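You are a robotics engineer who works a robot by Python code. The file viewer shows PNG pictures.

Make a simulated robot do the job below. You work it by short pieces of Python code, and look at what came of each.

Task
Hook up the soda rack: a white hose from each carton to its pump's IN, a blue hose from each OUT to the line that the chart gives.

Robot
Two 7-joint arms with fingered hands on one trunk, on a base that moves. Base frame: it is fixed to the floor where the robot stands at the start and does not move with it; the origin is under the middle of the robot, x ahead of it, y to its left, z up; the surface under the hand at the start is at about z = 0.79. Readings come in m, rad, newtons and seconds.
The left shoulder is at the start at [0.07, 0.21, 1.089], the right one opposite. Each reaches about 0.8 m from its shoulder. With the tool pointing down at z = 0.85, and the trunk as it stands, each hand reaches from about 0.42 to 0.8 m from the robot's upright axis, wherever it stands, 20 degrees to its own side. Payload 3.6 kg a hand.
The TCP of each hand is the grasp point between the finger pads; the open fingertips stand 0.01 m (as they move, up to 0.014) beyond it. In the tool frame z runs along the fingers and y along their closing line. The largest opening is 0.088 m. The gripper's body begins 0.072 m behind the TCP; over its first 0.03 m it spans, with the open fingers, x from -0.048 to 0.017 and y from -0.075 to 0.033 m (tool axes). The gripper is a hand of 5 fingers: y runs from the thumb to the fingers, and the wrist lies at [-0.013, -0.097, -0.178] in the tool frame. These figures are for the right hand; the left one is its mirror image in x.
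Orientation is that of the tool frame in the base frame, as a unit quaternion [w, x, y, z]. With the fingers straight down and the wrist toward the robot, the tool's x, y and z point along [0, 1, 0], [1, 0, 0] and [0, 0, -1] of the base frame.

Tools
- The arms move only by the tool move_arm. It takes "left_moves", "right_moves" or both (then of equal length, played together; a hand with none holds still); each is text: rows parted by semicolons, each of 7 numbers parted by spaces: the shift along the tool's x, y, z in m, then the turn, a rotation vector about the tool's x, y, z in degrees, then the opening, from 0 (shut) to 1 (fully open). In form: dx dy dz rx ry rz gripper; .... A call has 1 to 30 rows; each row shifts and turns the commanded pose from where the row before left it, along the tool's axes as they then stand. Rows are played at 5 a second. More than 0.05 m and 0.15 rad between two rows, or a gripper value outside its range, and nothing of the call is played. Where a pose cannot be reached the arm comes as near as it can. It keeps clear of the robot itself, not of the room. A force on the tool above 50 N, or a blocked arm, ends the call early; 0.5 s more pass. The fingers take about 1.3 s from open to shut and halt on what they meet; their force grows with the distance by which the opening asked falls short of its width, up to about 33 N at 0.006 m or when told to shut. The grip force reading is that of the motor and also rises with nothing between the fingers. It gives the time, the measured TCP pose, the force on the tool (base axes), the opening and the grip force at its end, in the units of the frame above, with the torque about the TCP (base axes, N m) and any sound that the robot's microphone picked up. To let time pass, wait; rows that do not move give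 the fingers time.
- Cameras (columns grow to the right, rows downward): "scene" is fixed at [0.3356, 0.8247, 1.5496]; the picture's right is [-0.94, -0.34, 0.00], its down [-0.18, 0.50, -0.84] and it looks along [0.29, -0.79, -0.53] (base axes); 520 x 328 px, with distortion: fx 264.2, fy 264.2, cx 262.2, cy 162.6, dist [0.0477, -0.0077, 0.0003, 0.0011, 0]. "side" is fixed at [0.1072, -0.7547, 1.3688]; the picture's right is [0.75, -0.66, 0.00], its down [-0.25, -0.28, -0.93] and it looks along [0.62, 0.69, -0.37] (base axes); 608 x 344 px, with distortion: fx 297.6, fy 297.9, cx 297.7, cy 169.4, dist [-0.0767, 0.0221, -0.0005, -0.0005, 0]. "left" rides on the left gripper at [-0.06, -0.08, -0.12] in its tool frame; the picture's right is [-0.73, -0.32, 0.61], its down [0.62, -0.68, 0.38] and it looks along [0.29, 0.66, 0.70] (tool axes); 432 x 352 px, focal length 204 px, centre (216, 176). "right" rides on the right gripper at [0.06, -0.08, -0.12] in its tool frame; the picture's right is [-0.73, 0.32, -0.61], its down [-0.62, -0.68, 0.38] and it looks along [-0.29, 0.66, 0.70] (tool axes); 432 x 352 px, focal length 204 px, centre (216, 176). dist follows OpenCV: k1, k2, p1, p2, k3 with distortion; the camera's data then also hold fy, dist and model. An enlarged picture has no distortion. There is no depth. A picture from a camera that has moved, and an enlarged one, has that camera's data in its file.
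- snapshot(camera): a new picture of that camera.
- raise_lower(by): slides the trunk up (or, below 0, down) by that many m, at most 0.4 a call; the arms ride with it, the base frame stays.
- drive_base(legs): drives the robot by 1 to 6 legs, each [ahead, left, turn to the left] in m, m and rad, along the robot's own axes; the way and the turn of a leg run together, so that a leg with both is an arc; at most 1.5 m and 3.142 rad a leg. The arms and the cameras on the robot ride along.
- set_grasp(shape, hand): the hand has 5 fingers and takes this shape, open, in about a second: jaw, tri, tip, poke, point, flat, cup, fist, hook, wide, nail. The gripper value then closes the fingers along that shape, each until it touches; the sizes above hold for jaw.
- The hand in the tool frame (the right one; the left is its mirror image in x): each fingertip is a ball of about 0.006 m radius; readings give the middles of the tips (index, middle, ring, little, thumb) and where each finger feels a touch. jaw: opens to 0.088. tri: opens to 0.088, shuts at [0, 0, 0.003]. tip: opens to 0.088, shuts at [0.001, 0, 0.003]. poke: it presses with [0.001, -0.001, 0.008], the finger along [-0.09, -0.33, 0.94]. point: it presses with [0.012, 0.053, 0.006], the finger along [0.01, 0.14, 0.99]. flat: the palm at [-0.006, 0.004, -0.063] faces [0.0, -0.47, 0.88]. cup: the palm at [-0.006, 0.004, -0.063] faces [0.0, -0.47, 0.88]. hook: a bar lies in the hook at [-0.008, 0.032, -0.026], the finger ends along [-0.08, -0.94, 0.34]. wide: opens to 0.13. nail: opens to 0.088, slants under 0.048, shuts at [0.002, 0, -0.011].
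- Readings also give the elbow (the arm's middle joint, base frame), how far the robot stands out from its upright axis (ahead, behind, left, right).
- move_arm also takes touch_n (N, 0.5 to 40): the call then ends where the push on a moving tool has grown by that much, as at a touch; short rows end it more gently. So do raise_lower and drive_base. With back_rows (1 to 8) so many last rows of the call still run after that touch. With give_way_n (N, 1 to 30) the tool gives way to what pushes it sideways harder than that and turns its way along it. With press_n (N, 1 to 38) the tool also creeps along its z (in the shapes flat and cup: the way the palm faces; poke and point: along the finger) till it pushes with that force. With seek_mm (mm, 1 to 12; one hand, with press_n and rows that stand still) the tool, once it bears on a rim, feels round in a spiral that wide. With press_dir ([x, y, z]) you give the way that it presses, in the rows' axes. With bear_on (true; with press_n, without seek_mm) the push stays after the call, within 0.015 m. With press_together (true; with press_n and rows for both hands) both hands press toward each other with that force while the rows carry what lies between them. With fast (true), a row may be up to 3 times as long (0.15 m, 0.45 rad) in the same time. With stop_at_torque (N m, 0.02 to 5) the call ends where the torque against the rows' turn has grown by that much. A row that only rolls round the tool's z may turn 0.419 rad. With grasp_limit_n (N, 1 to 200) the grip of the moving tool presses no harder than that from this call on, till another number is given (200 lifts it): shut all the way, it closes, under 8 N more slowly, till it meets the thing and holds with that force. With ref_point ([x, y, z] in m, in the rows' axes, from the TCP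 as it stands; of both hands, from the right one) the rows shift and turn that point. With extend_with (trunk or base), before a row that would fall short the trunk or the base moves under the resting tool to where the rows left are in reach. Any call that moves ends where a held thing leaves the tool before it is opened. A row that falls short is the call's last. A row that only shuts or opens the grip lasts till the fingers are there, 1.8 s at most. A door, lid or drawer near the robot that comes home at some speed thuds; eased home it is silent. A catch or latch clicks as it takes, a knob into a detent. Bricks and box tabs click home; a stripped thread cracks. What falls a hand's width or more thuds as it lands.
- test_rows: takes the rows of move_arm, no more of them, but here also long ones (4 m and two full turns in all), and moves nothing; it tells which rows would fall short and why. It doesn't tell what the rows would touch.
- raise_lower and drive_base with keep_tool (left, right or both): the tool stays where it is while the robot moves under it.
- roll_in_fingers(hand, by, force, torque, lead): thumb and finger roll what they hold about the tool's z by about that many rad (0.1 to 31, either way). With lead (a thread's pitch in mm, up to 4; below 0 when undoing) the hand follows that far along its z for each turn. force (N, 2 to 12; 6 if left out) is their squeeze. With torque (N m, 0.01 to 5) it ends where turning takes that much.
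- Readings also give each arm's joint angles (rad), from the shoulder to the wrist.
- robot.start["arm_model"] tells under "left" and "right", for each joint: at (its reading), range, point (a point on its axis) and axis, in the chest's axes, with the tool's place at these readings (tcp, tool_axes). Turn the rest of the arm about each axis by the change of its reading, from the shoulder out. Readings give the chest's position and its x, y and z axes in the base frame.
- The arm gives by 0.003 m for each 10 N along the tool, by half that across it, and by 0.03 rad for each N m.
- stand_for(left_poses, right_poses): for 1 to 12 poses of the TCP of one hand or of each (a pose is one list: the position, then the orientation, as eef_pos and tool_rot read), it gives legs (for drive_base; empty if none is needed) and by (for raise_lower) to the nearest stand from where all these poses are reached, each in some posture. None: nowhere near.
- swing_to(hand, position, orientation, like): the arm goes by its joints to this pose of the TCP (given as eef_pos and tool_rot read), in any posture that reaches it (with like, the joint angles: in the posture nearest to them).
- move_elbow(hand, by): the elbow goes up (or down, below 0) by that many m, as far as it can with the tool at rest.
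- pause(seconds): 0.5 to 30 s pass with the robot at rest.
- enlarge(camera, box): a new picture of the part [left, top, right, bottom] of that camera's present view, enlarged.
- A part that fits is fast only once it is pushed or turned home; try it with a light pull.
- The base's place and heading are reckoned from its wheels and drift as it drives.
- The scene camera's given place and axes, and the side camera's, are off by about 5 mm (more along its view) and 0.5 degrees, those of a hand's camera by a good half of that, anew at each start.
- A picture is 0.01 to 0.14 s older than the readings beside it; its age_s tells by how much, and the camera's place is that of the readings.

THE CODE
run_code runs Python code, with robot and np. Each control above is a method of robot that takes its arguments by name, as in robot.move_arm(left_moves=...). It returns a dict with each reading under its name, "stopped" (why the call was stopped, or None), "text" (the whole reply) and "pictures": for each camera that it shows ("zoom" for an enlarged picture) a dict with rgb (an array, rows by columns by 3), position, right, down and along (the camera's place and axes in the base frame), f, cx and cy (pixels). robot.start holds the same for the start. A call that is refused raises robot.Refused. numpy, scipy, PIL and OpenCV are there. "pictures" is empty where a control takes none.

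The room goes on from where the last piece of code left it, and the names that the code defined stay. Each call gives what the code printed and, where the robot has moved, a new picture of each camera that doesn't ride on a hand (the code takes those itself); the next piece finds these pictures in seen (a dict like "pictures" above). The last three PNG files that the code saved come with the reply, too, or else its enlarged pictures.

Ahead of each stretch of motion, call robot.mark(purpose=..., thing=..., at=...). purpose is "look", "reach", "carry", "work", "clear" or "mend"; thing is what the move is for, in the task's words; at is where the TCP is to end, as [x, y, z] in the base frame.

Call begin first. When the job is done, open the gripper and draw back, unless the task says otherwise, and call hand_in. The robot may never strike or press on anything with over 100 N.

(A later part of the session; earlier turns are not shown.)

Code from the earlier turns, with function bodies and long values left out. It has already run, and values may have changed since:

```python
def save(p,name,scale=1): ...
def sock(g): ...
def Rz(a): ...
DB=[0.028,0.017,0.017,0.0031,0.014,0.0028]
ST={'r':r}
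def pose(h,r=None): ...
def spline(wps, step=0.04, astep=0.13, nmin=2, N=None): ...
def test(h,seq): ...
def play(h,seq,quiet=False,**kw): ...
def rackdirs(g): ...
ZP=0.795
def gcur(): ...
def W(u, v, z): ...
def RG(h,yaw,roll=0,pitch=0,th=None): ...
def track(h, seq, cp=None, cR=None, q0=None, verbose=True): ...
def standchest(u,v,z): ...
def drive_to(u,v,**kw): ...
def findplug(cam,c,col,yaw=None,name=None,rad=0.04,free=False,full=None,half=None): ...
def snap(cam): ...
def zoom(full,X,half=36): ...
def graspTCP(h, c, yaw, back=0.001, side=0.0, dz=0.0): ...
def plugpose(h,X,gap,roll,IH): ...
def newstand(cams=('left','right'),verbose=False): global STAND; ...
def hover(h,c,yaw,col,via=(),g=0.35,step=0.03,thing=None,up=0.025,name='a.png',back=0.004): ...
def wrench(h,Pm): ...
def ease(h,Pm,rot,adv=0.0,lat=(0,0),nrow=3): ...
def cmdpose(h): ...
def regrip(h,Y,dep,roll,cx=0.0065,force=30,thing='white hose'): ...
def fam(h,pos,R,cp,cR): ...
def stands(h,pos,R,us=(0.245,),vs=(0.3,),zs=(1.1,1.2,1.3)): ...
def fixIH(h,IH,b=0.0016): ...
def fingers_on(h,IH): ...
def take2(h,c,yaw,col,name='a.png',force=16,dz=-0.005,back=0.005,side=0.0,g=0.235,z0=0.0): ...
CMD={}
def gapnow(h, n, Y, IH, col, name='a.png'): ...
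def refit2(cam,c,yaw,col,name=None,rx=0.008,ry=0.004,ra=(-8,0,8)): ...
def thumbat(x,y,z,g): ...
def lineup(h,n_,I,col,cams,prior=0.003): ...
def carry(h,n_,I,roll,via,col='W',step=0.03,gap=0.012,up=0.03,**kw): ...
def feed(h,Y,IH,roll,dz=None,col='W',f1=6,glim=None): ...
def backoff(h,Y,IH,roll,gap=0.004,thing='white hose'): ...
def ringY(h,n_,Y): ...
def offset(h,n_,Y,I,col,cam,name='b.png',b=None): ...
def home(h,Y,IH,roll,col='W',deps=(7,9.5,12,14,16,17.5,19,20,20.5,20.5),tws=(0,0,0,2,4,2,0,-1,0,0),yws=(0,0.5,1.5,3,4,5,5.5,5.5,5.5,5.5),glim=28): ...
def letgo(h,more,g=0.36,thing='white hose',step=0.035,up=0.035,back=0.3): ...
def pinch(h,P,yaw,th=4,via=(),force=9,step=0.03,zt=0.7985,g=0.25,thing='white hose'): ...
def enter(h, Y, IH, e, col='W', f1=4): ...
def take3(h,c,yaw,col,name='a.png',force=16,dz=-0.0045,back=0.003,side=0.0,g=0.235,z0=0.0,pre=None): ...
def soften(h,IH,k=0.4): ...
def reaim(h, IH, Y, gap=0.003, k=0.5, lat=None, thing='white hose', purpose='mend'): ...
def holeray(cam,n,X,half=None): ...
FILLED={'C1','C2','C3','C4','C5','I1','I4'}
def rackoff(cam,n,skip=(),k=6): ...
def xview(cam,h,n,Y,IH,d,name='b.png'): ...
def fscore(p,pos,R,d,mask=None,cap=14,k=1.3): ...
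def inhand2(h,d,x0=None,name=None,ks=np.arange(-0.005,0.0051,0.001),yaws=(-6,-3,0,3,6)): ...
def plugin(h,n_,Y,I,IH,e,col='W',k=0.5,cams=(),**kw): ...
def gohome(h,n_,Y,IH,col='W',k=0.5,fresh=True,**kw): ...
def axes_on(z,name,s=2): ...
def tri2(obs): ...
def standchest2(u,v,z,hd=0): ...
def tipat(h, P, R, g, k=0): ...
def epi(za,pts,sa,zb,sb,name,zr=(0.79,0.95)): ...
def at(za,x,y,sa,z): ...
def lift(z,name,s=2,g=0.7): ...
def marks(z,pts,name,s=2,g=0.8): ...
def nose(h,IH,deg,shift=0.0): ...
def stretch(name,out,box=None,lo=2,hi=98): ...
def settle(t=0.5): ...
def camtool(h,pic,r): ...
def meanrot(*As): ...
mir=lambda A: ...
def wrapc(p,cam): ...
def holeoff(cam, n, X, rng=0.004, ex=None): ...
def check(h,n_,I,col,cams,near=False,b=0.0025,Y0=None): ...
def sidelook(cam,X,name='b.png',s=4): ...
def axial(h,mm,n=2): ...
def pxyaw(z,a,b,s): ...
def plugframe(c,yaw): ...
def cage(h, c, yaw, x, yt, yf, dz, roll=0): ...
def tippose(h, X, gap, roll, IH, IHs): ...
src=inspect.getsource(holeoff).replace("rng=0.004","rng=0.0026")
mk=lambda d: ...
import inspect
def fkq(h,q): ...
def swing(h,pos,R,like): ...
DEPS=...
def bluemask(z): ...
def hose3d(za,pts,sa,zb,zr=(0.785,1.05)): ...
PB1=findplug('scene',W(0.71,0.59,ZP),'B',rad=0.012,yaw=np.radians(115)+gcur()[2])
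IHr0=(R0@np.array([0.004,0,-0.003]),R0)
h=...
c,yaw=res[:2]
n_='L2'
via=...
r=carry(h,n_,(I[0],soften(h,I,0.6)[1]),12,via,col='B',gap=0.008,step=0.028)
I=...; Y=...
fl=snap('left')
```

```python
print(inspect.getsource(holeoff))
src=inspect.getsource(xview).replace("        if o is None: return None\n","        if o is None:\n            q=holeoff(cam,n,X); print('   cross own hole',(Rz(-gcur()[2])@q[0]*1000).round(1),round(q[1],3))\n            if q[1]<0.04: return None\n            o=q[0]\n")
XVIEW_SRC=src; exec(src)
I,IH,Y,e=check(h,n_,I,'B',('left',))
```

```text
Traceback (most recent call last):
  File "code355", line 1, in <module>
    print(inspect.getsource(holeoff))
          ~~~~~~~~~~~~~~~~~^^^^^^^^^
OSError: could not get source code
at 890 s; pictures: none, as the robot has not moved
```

```python
src=inspect.getsource(xview).replace("        if o is None: return None\n","        if o is None:\n            q=holeoff(cam,n,X); print('   cross own hole',(Rz(-gcur()[2])@q[0]*1000).round(1),round(q[1],3))\n            if q[1]<0.04: return None\n            o=q[0]\n")
XVIEW_SRC=src; exec(src)
I,IH,Y,e=check(h,n_,I,'B',('left',))
```

```text
in hand: c [ 3.4  3.  -3.8] rot [-1.3 -3.4 10.3] scores [64, 68, 66, 65, 56]
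   rack right ['L3', 'L4'] [ 0.4  0.6 -0.5] res 0.4
   own hole [ 0.1 -0.1  0.1] 0.127
   cross own hole [-0.1 -0.2  0.5] 0.168
xview left shift 1.2 nose down 0.3 tip sd 0.4 score 46 median 26
   tips in plug frame (index,middle,thumb) [[3.4, -13.3, 3.9], [-10.8, -13.7, -1.7], [-2.0, 10.7, 1.6]]
tip-socket [-7.3  4.9 -0.6] axis deg [4.1 4. ]
at 890 s; pictures: a.png, b.png, c.png
```

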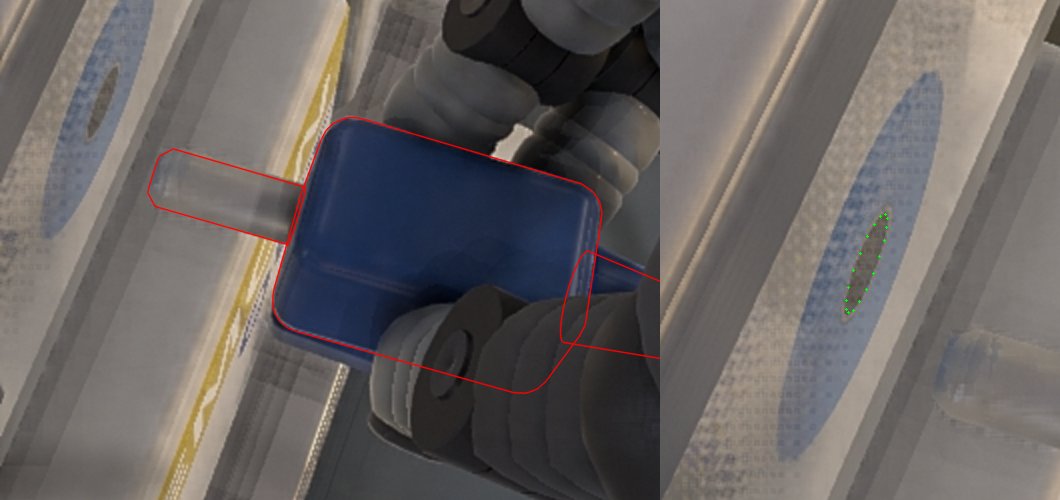

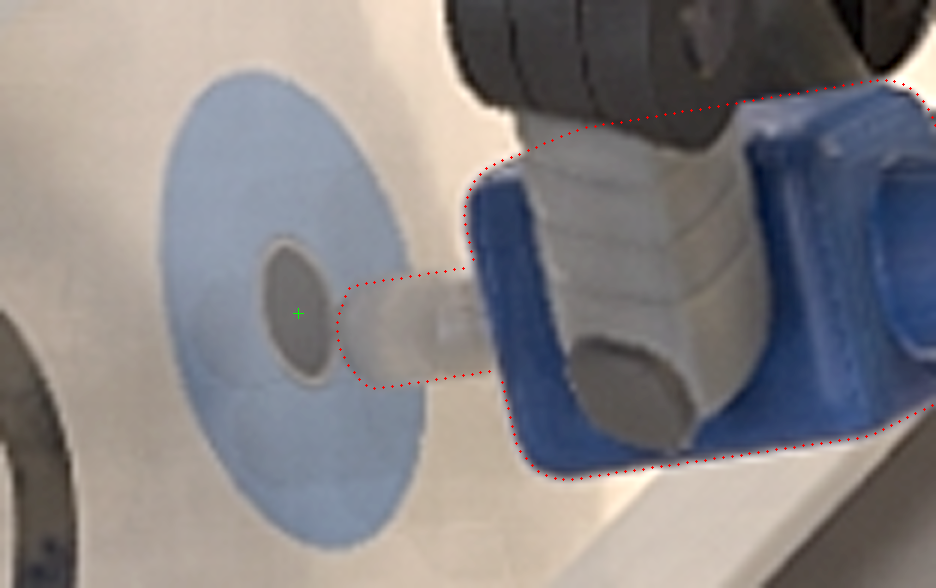

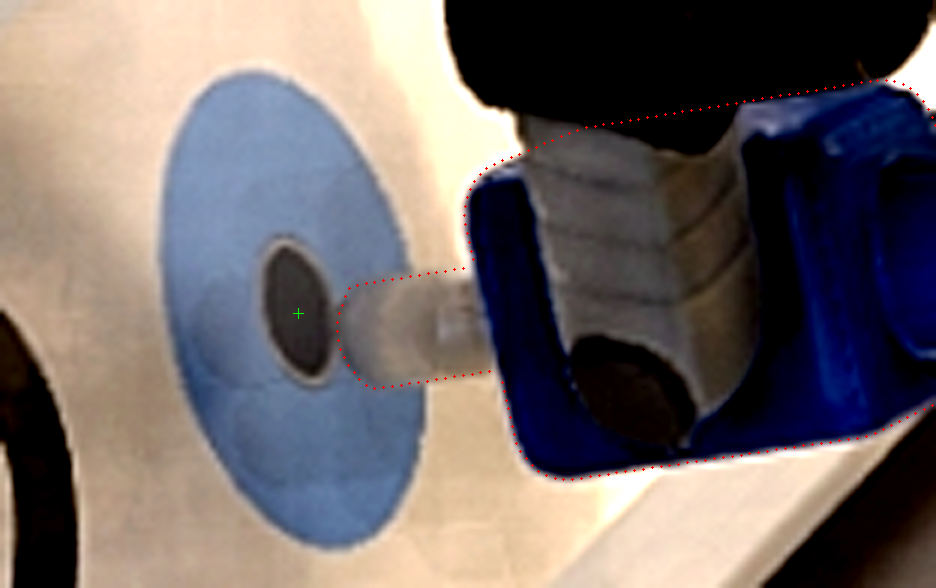

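```python
reaim(h,IH,Y,gap=0.0035,k=0.6,thing='blue hose',purpose='work'); I,IH,Y,e=check(h,n_,I,'B',('left',))
```

```text
r t891.4 at [0.9628 0.0294 1.1028] F [-0.8 -0.2 -0.4] w 0.0088 gf 11.1 q [ 1.75  0.36 -2.06  0.86  1.42 -1.35  2.42] chest z 1.29 
    {'right_touch': [[8, 7, 3], [-7, 10, 3], None, None, [-2, -10, 2]]}
   off aim [ 1.1 -1.6 -0.1] [-0.07 -0.06  0.23]
in hand: c [ 3.8  2.2 -4.9] rot [-4.6 -9.5 13.6] scores [75, 64, 73, 72, 73]
   rack right ['L3', 'L4'] [ 1.6 -0.5  0.1] res 0.2
   own hole [-0.3 -0.1 -0. ] 0.064
   cross own hole [ 0.  -0.2  0.6] 0.126
xview left shift -0.3 nose down 6.4 tip sd 0.5 score 45 median 27
   tips in plug frame (index,middle,thumb) [[2.7, -13.4, 3.0], [-11.2, -13.4, -2.7], [-2.2, 10.8, 2.1]]
tip-socket [-2.8 -0.2 -0.2] axis deg [2.3 2.1]
at 891 s; pictures: scene, side, a.png, b.png, c.png
```

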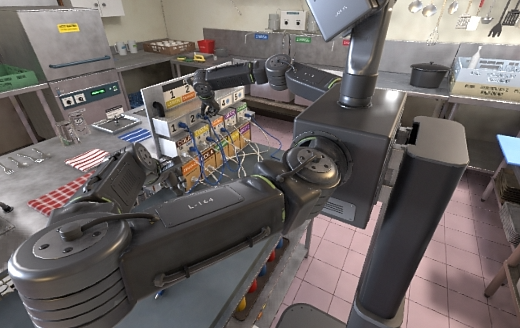

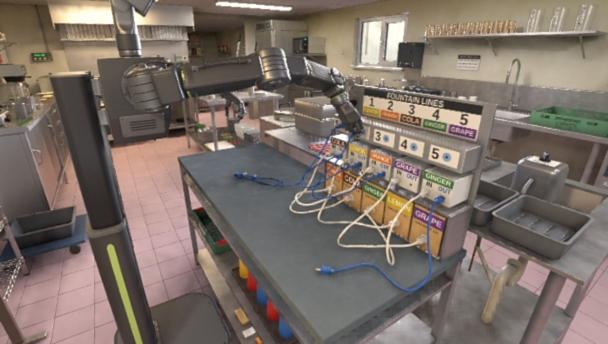

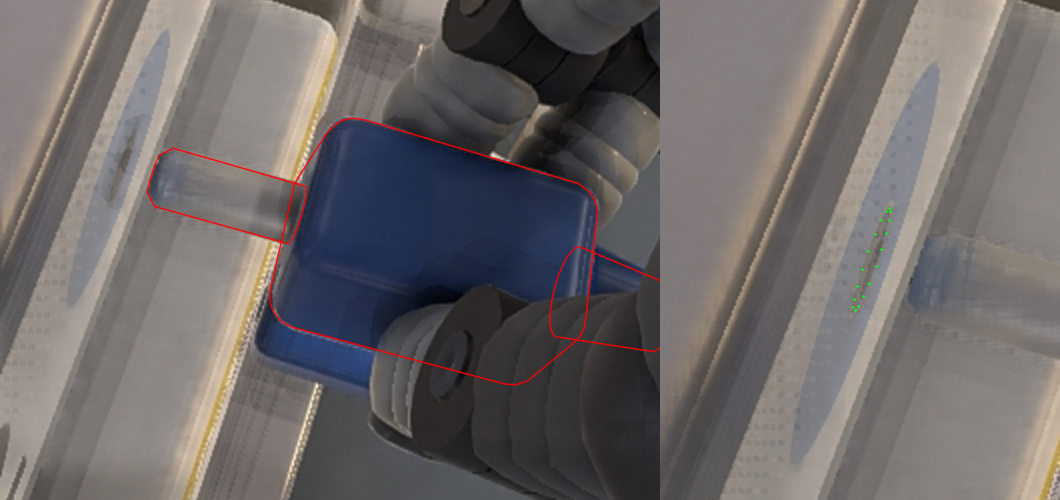

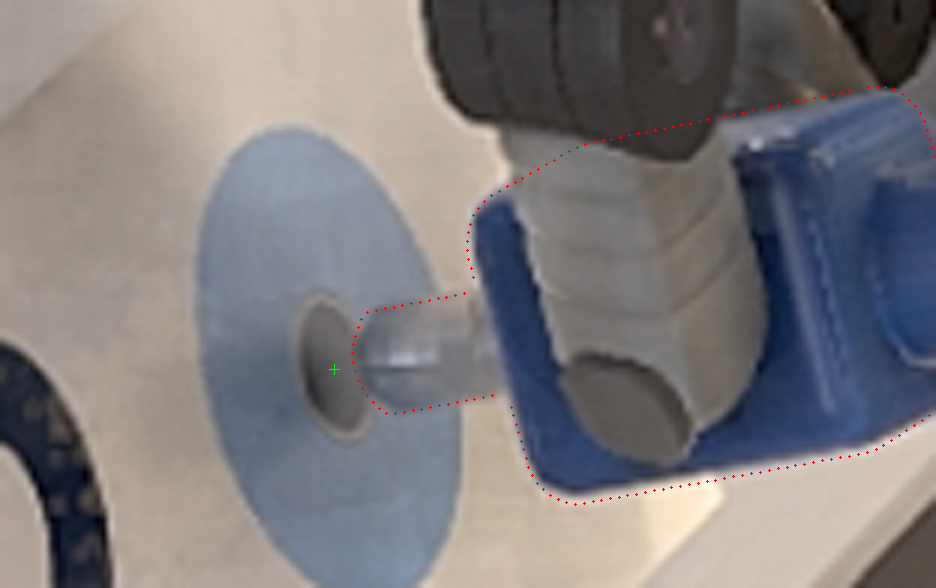

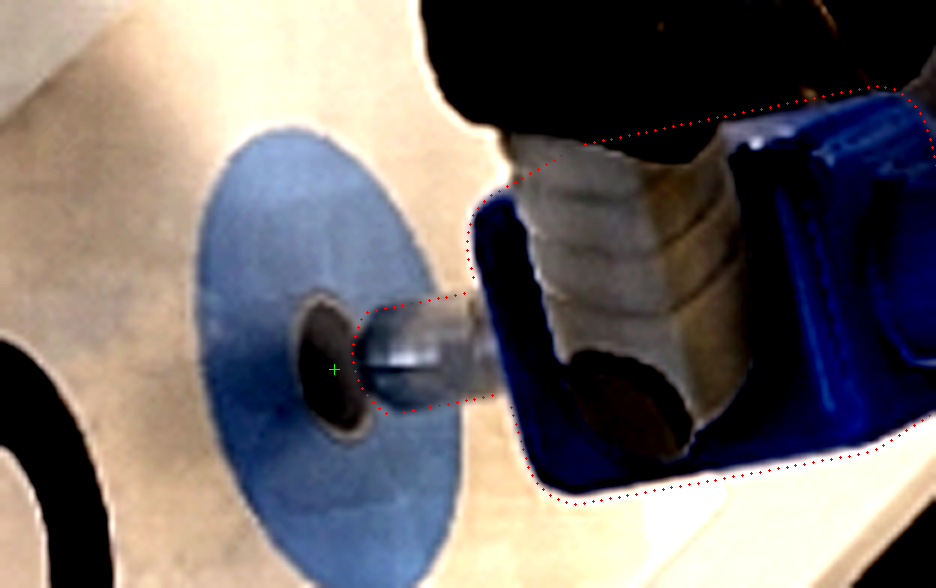

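```python
ok=enter(h,Y,IH,e,'B'); sidelook('left',Y,'c.png')
if ok: ok=gohome(h,n_,Y,IH,'B',k=0.6,fresh=False,glim=23,**DEPS)
sidelook('left',Y,'b.png')
```

```text
tip-socket [4.4 0.5 0.6] axis deg [2.1 2.1]
   F [-3.3  0.9  0.7] T [ 0.04  0.02 -0.04] gf 16.3 heard None 
   camera over by -995.1 tilt 0.0
   F [-11.8  -1.    0.6] T [-0.04  0.02 -0.02] gf 23.0 heard None  t 896.0
   M [-0.038 -0.041 -0.017] cam u 1.0035
   gap 4.7 side 1.5 yaw -0.4
NO SNAP
at 896 s; pictures: scene, side, c.png, a.png, b.png
```

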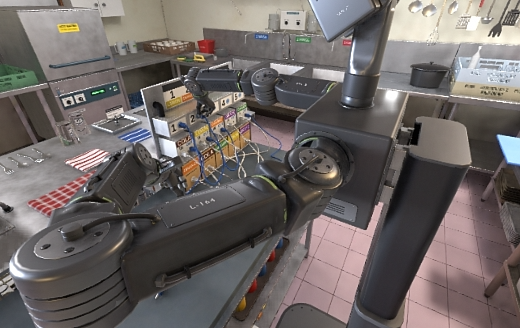

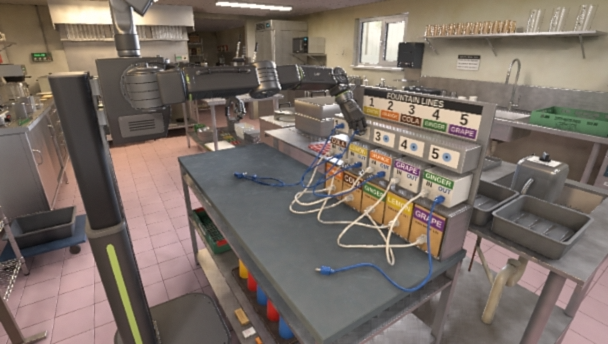

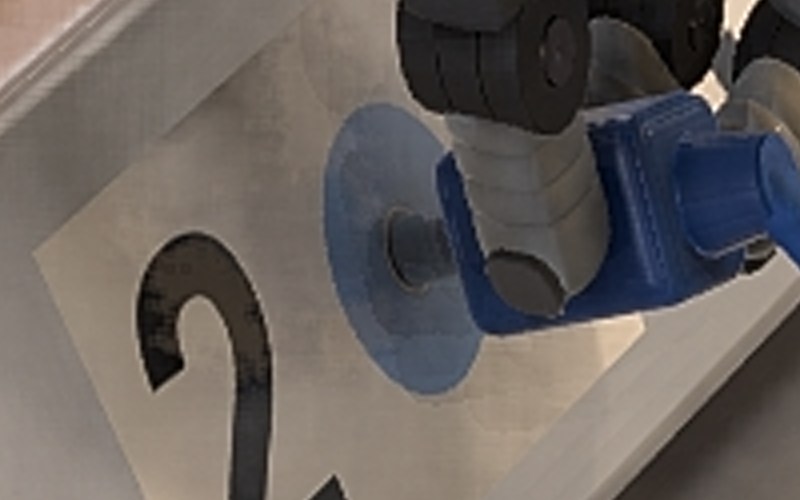

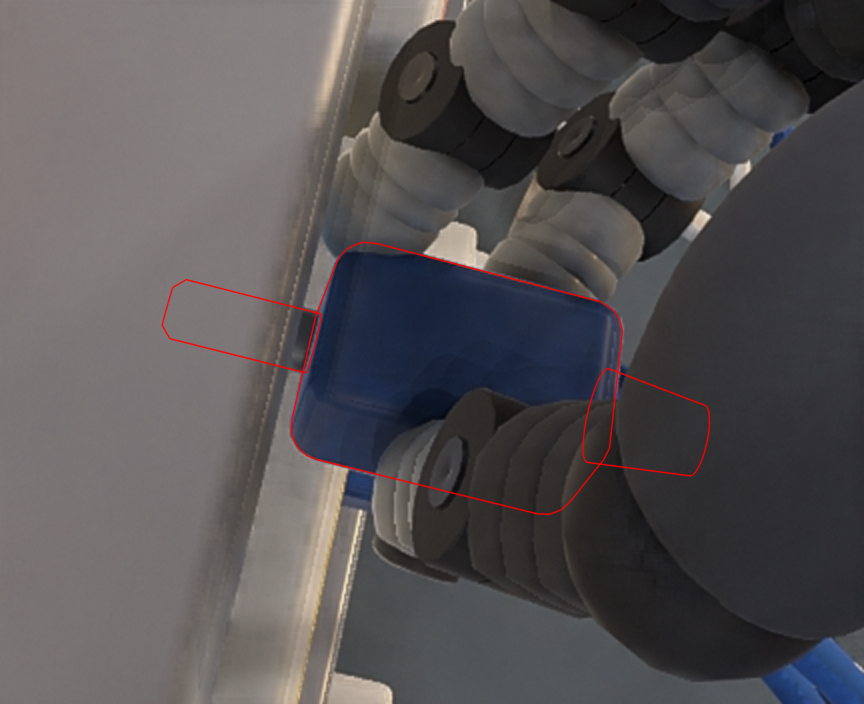

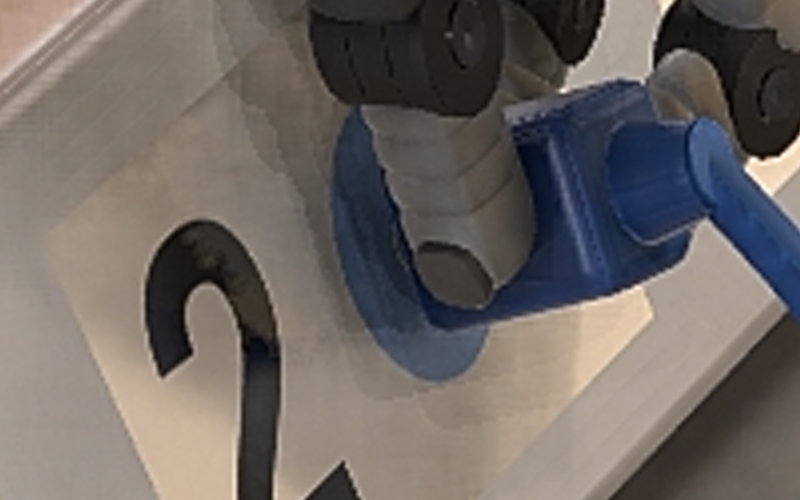

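```python
def tipsrel(h,Y):
    r=ST['r']; p,R=pose(h); A=Rz(-gcur()[2])
    print('tips',[(A@(p+R@np.array(t)-Y)*1000).round(1).tolist() for t in np.array(r[h+'_fingertips'])[[0,1,4]]]); print('touch',[None if t is None else (A@(p+R@np.array(t)-Y)*1000).round(1).tolist() for t in r.get(h+'_touch',[])]); print(wrench(h,Y+rackdirs(gcur())[0]*0.005), r[h+'_joint angles'])
tipsrel(h,Y)
```

```text
tips [[-7.4, -12.7, 5.6], [-22.8, -12.1, -1.4], [-18.6, 10.6, 5.1]]
touch [[-6.4, -9.7, 6.0], [-22.6, -8.9, -1.1], None, None, [-17.9, 7.8, 5.0]]
(array([-11.7831,  -1.0189,   0.6   ]), array([-0.0384, -0.0406, -0.0168])) [1.625, 0.119, -2.005, 0.319, 1.452, -1.375, 2.197]
at 896 s; pictures: none, as the robot has not moved
```

```python
ro=14; IH2=regrip(h,Y,0.011,ro,cx=0.006,force=28,thing='blue hose'); tipsrel(h,Y); I=inhand2(h,DB,x0=IH2,name='a.png'); sidelook('left',Y,'b.png')
```

```text
r t898.7 at [0.9739 0.0342 1.1011] F [-0.1  0.9 -0.2] w 0.0307 gf 0.1 q [ 1.76  0.41 -2.08  0.93  1.39 -1.21  2.38] chest z 1.289 
   off aim [-0.3  1.5 -1.6] [ 0.25 -0.12 -0.24]
r t900.3 at [0.971  0.0316 1.1006] F [-4.3 -3.2  0.4] w 0.0092 gf 27.9 q [ 1.76  0.41 -2.08  0.93  1.39 -1.21  2.39] chest z 1.289 
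    {'right_touch': [[12, 9, 3], [-4, 9, 3], None, None, [1, -8, 2]]}
   tips [0.0121, 0.0114, 0.0031] [-0.0036, 0.0125, 0.0032] [0.0016, -0.0116, 0.0021]
tips [[-14.3, -13.8, 0.6], [-28.2, -12.9, -6.6], [-23.9, 9.6, 2.5]]
touch [[-14.7, -11.2, 1.6], [-29.0, -9.5, -5.7], None, None, [-24.3, 6.1, 1.4]]
(array([-0.3883, -0.7585,  0.05  ]), array([-0.008 ,  0.1214, -0.127 ])) [1.761, 0.408, -2.082, 0.932, 1.389, -1.211, 2.386]
in hand: c [ 7.1  1.  -1.7] rot [-6.4 -2.1  1.3] scores [55, 43, 56, 56, 56]
at 900 s; pictures: scene, side, a.png, b.png
```

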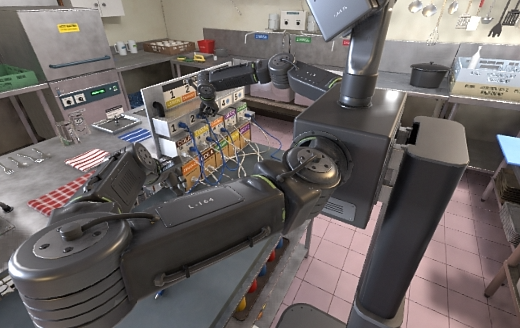

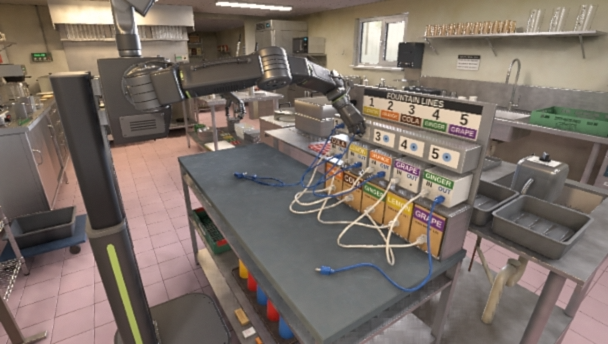

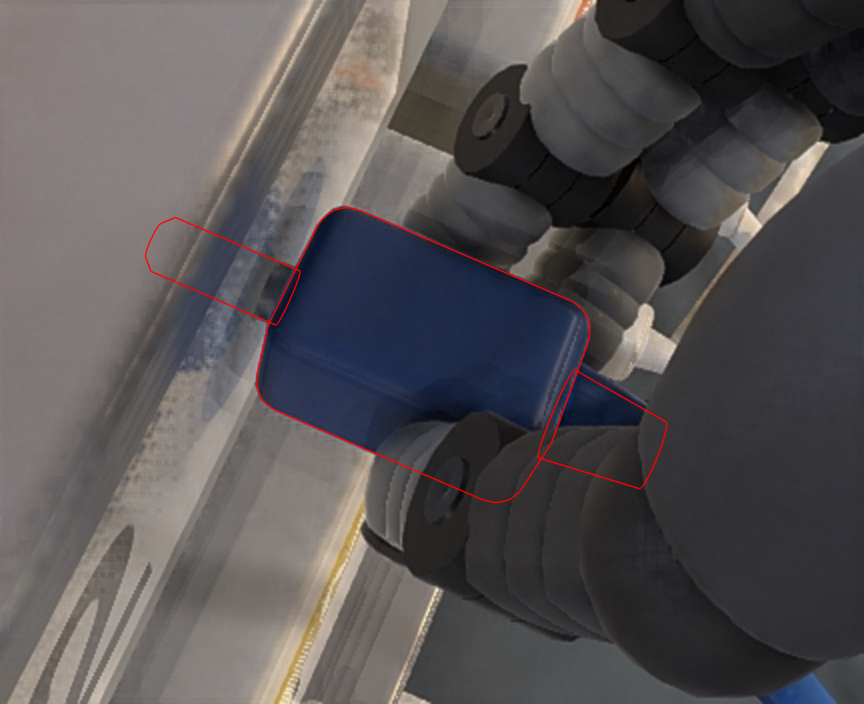

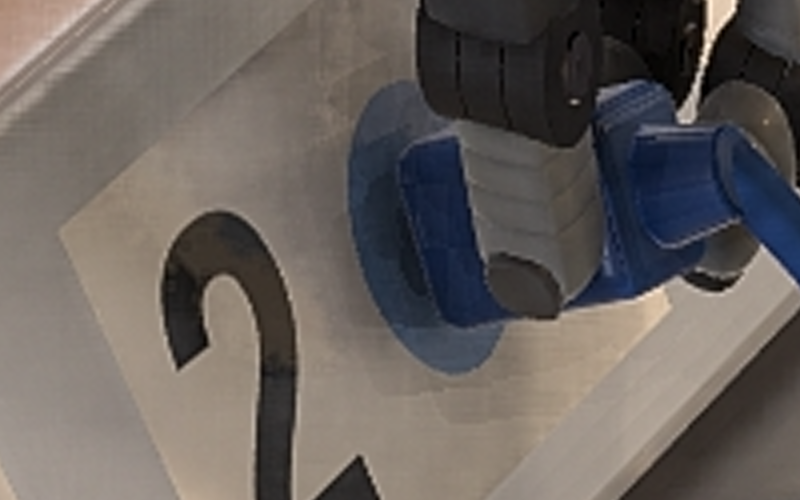

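```python
nn=rackdirs(gcur())[0]; Pm=Y+nn*0.005; robot.mark(purpose='work',thing='blue hose',at=(pose(h)[0]+nn*0.004).round(3).tolist())
r=ease(h,Pm,np.array([0,1.5,-3.0]),adv=8.5,lat=(-0.3,0.0),nrow=4); tipsrel(h,Y); gapnow(h,n_,Y,IH2,'B'); sidelook('left',Y,'b.png')
```

```text
F [-10.1  -2.   -0.1] M [ 0.004  0.045 -0.   ] heard snap [[9, 8, 3], [-10, 10, 2], None, None, [-2, -8, 2]]
tips [[-11.5, -13.9, 0.6], [-28.7, -13.0, -7.9], [-21.1, 9.6, 2.1]]
touch [[-12.1, -10.6, 1.5], [-29.3, -10.2, -6.7], None, None, [-21.1, 5.9, 1.4]]
(array([-10.0811,  -2.0096,  -0.11  ]), array([ 0.004 ,  0.0447, -0.0004])) [1.726, 0.335, -2.065, 0.78, 1.422, -1.253, 2.337]
   gap 2.5 side -0.4 yaw 0.1
at 902 s; pictures: scene, side, a.png, b.png
```

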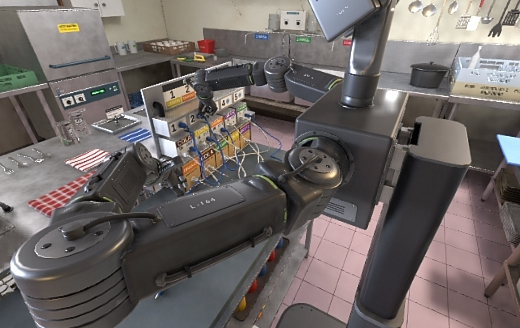

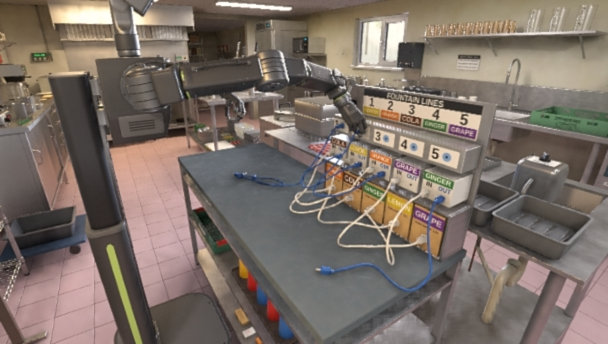

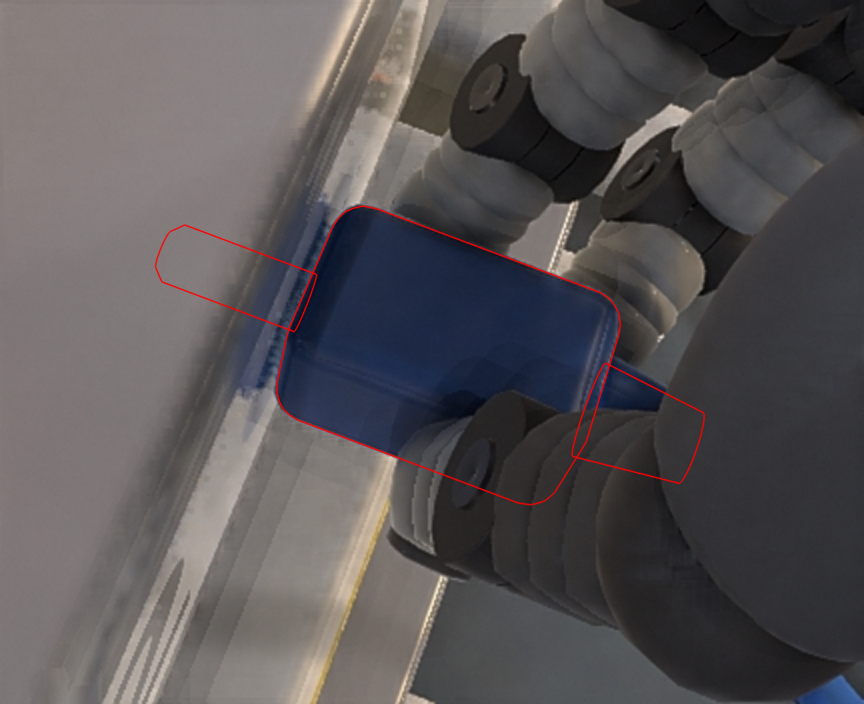

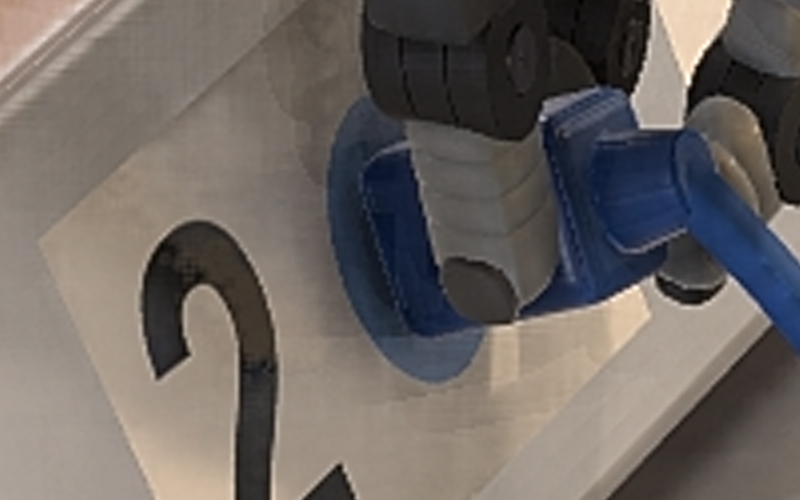

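```python
FILLED.add('L2'); r=ease(h,Pm,np.array([0,0.8,-0.5]),adv=2.6,lat=(-0.4,0.0),nrow=2); tipsrel(h,Y); gapnow(h,n_,Y,IH2,'B'); sidelook('left',Y,'b.png')
pg,Rg=graspTCP('right',PB1[0],PB1[1],back=0.004); stands('right',pg,Rg,vs=(0.5,0.6,0.7,0.8,0.9),zs=(1.29,))
for vb in (0.6,0.7,0.8,0.9):
    cp_,cR_=standchest(0.246,vb,1.29); print(vb,[round(fam('right',W(*P),RG('right',y),cp_,cR_),2) for P,y in [((0.66,0.72,0.85),115),((0.62,0.85,0.87),115),((0.6,0.95,0.87),115),((0.58,0.7,1.1),115),((0.58,0.55,1.1),100)]])
```

```text
F [-12.9  -2.1   0.5] M [0.021 0.009 0.075] heard None [[6, 9, 3], [-10, 10, 3], None, None, [-3, -8, 2]]
tips [[-12.8, -11.5, -0.4], [-26.9, -11.1, -7.4], [-19.1, 11.4, 2.5]]
touch [[-12.7, -9.7, 0.1], [-26.6, -7.6, -6.6], None, None, [-20.3, 7.9, 1.9]]
(array([-12.8834,  -2.0802,   0.46  ]), array([0.0206, 0.0087, 0.0747])) [1.709, 0.304, -2.053, 0.707, 1.44, -1.265, 2.286]
   gap 2.0 side 1.2 yaw 0.5
u 0.245 z 1.29 {0.5: 0.61, 0.6: 0.7, 0.7: 0.73, 0.8: 0.68, 0.9: 0.55}
0.6 [0.71, -5, -5, 0.17, -0.16]
0.7 [0.75, 0.64, -5, -0.02, -0.17]
0.8 [0.69, 0.61, 0.61, -0.08, -0.0]
0.9 [0.74, 0.51, 0.55, 0.02, 0.27]
at 903 s; pictures: scene, side, a.png, b.png
```

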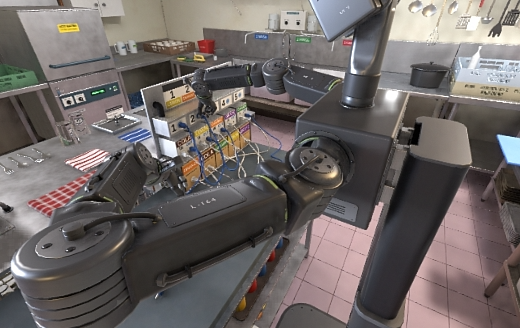

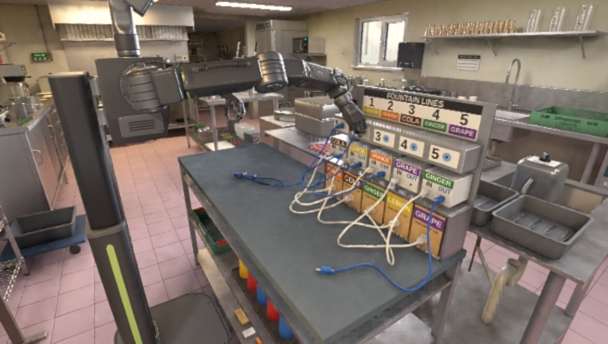

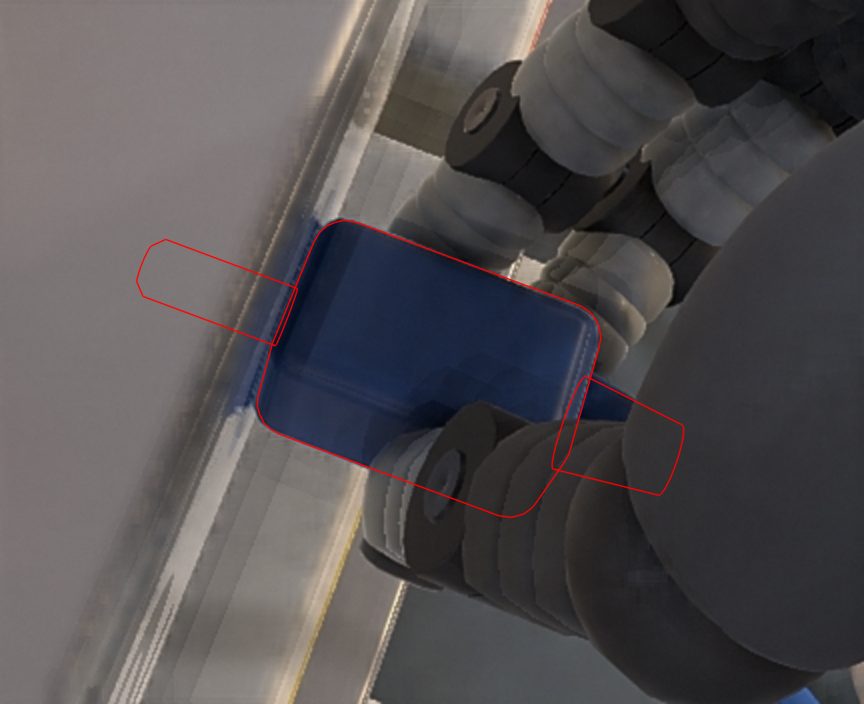

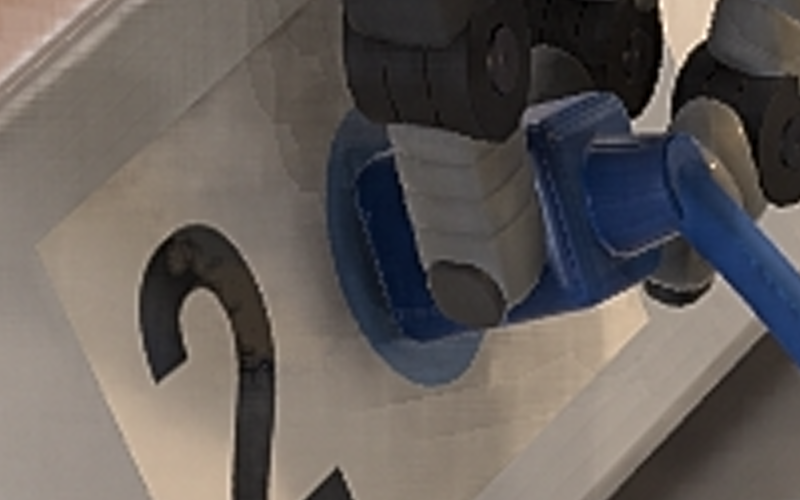

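```python
r=letgo(h,[(W(0.88,0.04,1.15),RG(h,12,8,th=np.radians(25)),0.35),(W(0.76,0.10,1.10),RG(h,60,2),0.35),(W(0.70,0.17,1.0),RG(h,108,0),0.35)],thing='blue hose')
sidelook('left',sock(gcur())['L2'],'c.png')
if r:
    robot.mark(purpose='reach',thing='blue hose',at=pg.round(3).tolist()); drive_to(0.246,0.72); newstand()
    c,yaw=findplug('left',PB1[0],'B',yaw=PB1[1],rad=0.012,name='a.png',free=True); save(snap('right'),'b.png',2)
```

```text
margins [19, 22, 21, 20, 21, 19, 22, 24, 25, 27, 31, 35, 30, 28, 27, 28, 31, 35, 30, 32] max step 0.27 end [ 1.72  1.03 -2.24  2.08  0.9  -0.33  1.29]
r t908.6 at [0.7012 0.1741 0.9983] F [-0.7 -0.   0.1] w 0.0311 gf 0.2 q [ 1.68  1.04 -2.2   2.1   0.84 -0.36  1.34] chest z 1.291 
   off aim [ 1.8  3.9 -1.7] [-0.09  0.02 -0.25]
drove [-0.009  0.41 ] 0 now [0.244 0.72  1.292] hd -0.0046 [0.3381, 0.6763, -0.164] t 911.4 
left []
right []
stand 12 rack moved [ 0. -0. -0.] base at [0.244 0.72  1.292]
plug B left [0.7086 0.5919 0.7991] yaw 110.4 moved [-1.9 -3.6  0.4] score 64 roll,pitch [-1.2 -3. ] score 67
at 911 s; pictures: scene, side, c.png, a.png, b.png
```

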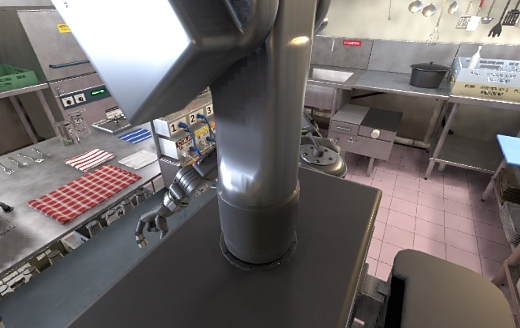

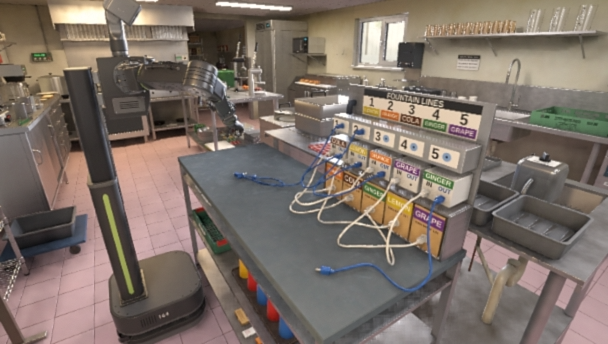

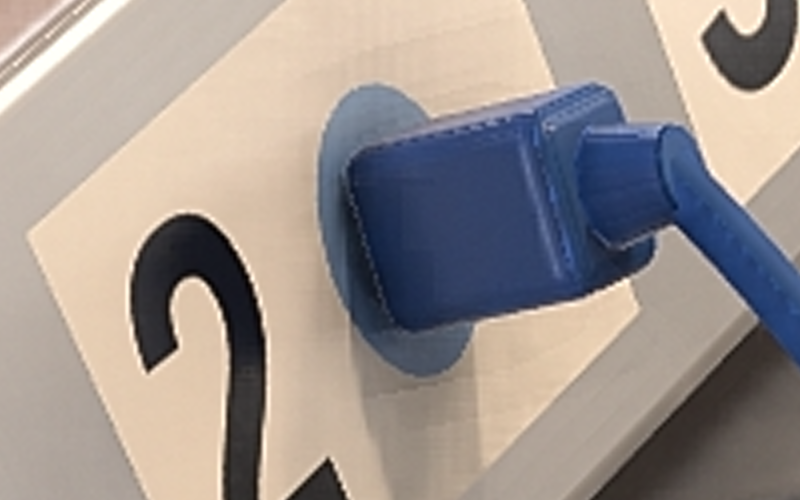

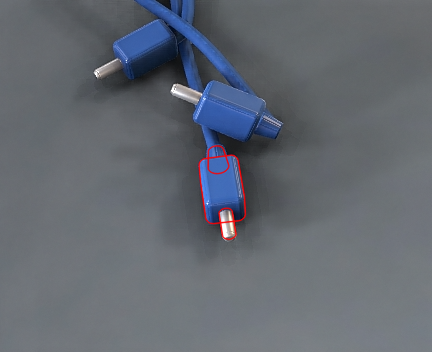

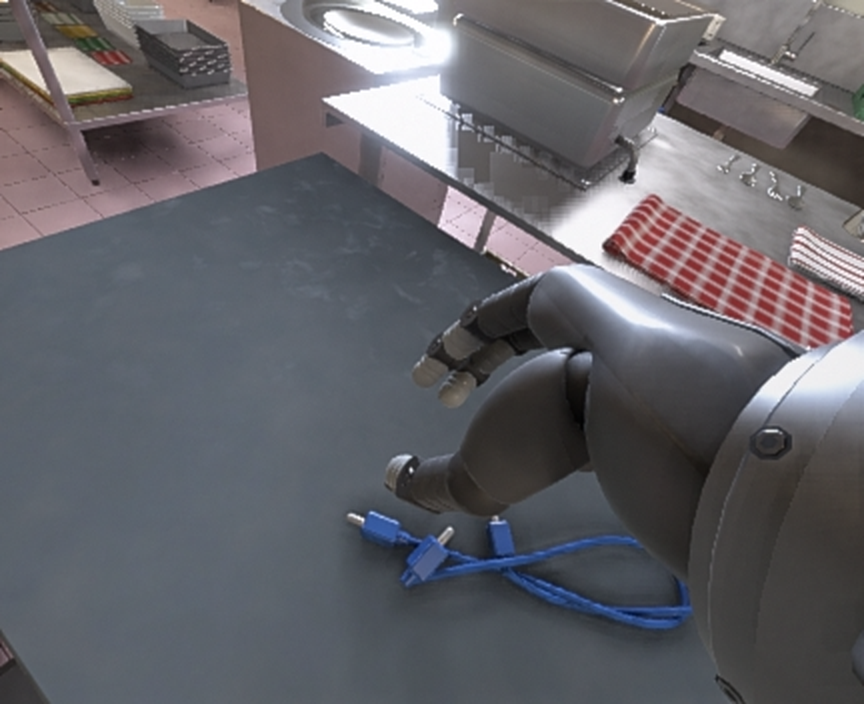

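```python
c[2]=ZP; res=hover(h,c,yaw,'B',[],back=0.003,g=0.33,step=0.035); c,yaw=res[:2]; marks(zoom(snap('left'),c+[0,0,0.03],55),[],'b.png',2)
```

```text
margins [45, 50, 53, 56, 59, 61, 62] max step 0.13 end [ 1.09  0.82 -1.94  1.58  0.69 -0.12  1.2 ]
r t913.4 at [0.7088 0.5895 0.8282] F [-0.1  0.4 -1.1] w 0.0297 gf 0.0 q [ 1.1   0.82 -1.97  1.59  0.54 -0.12  1.37] chest z 1.291 
   off aim [-0.8  1.7 -0.3] [-0.03  0.17  0.21]
refit [0.7067 0.5904 0.7987] yaw 110.8 moved [-2.2 -1.2  0. ] score 44
at 913 s; pictures: scene, side, a.png, b.png
```

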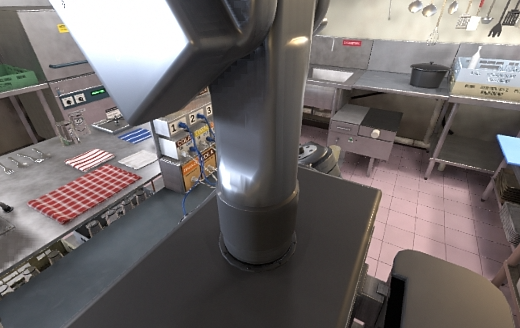

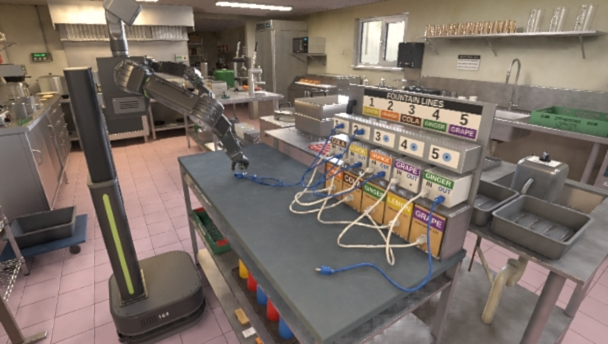

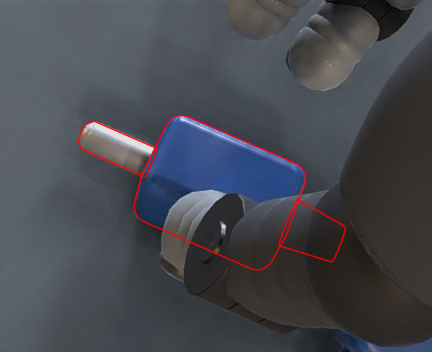

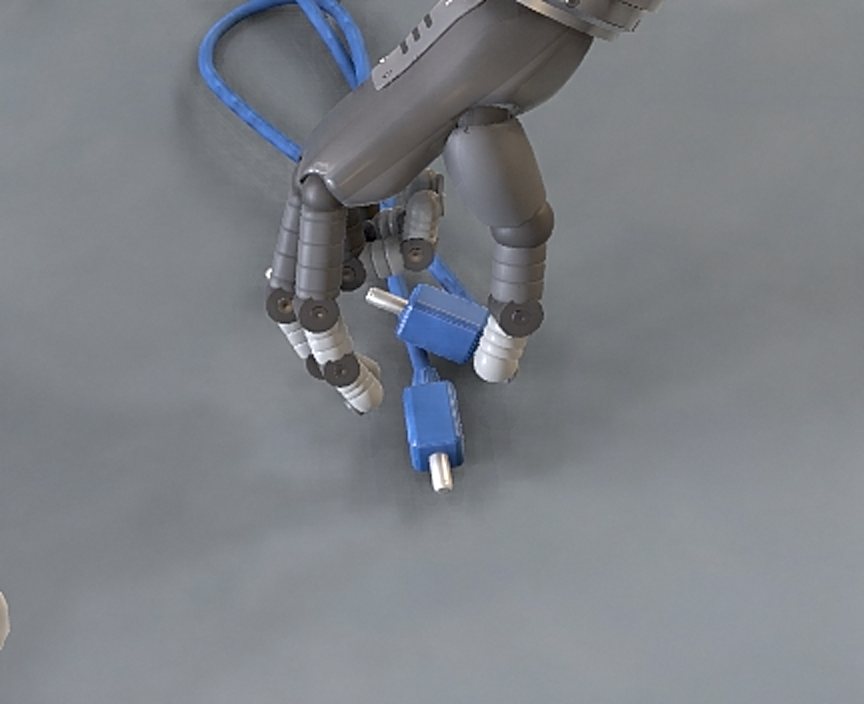

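```python
I=take3(h,c,yaw,'B',back=0.003); marks(zoom(snap('left'),c+[0,0,0.02],50),[],'b.png',2)
```

```text
r t916.6 at [0.7097 0.5863 0.8022] F [1.4 1.9 5.7] w 0.0146 gf 15.8 q [ 1.02  0.78 -1.92  1.48  0.51 -0.06  1.35] chest z 1.292 
    {'right_touch': [[7, 9, 3], [-9, 10, 5], None, None, [0, -8, 3]]}
   off aim [ 1.8 -0.5  3.2] [ 0.02 -0.56  0.06]
in hand: c [ 4.4  1.1 -1. ] rot [ 5.3 -6.4 -1.7] scores [88, 87, 88, 71, 87]
   depth bias vs table 2.9
   tips in plug frame (index,middle,thumb) [[3.6, -11.2, 4.8], [-9.7, -12.8, 1.2], [-3.9, 12.4, 1.6]]
at 918 s; pictures: scene, side, a.png, b.png
```

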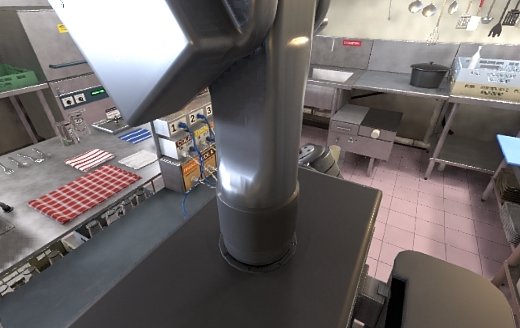

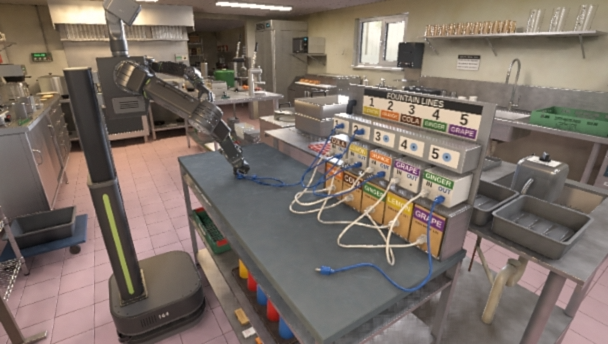

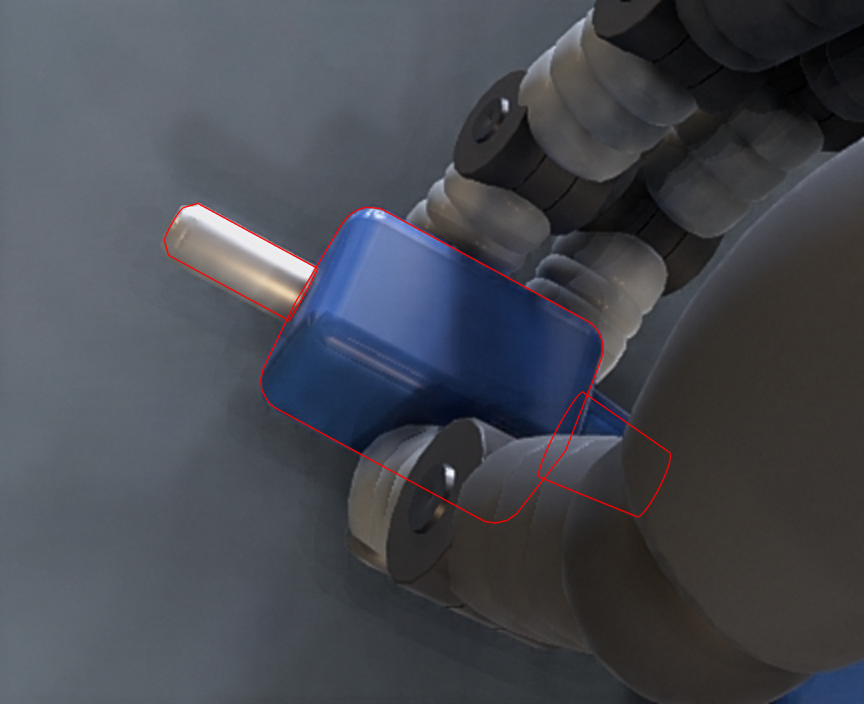

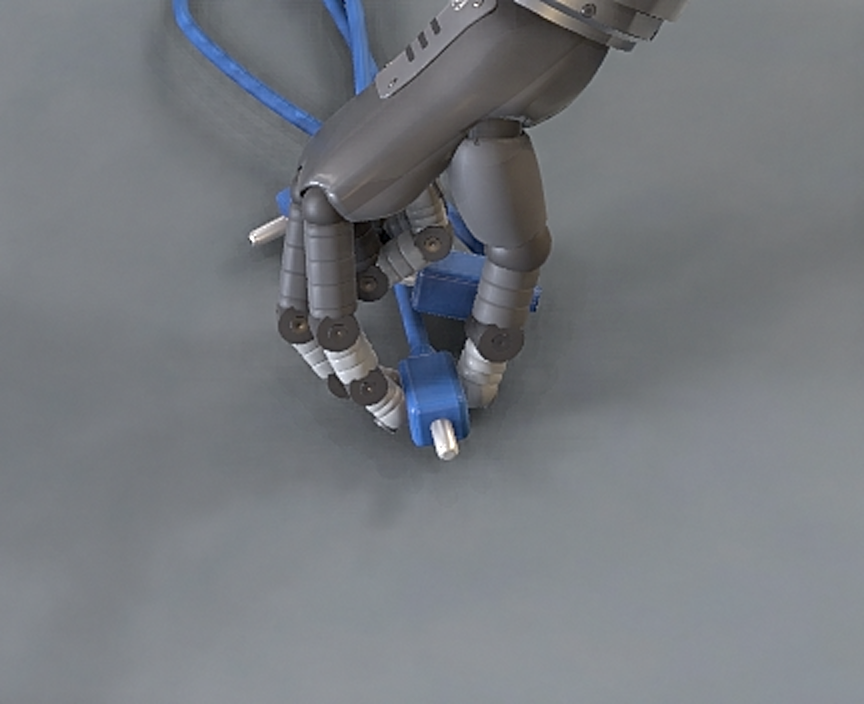

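```python
p,R=pose(h); robot.mark(purpose='carry',thing='blue hose',at=plugpose(h,sock(gcur())['O4'],-0.014,15,IHr0)[0].round(3).tolist())
seq=[(CMD[h],R,0)]+spline([(p+[0,0,0.002],R,0),(W(0.70,0.61,0.815),R,0),(W(0.66,0.76,0.825),RG(h,112,0),0)],step=0.016); track(h,seq); t=test(h,seq); print(t[:40])
if t.startswith('every'):
    r=play(h,seq+[seq[-1]]*2); print(r.get('right_mean force')); I=inhand2(h,DB,x0=I,name='a.png'); fingers_on(h,fixIH(h,I,0.002)); marks(zoom(snap('left'),W(0.74,0.55,0.8),70),[],'b.png',2); marks(zoom(snap('side'),W(0.74,0.55,0.8),50),[],'c.png',2)
```

```text
margins [64, 64, 64, 65, 65, 66, 67, 68, 68, 69, 70, 71, 71, 72] max step 0.18 end [ 0.96  0.48 -1.84  1.65  0.21 -0.51  1.69]
every row is in reach
right fingertips a
r t921.8 at [0.6631 0.7606 0.8252] F [ 1.2 -1.5  0.7] w 0.0154 gf 11.7 q [ 0.85  0.5  -1.7   1.66  0.28 -0.54  1.51] chest z 1.291 
    {'right_touch': [[7, 8, 2], [-7, 9, 2], None, None, [0, -10, 2]]}
   off aim [3.1 0.1 0.2] [-0.16  0.06 -0.29]
[0.39, -1.53, -0.02]
in hand: c [ 4.1  2.1 -0.6] rot [10.8 -4.  -2.2] scores [88, 85, 88, 66, 56]
   tips in plug frame (index,middle,thumb) [[5.0, -11.5, 5.4], [-9.3, -14.4, 1.2], [-3.5, 11.4, -1.6]]
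at 922 s; pictures: scene, side, a.png, b.png, c.png
```

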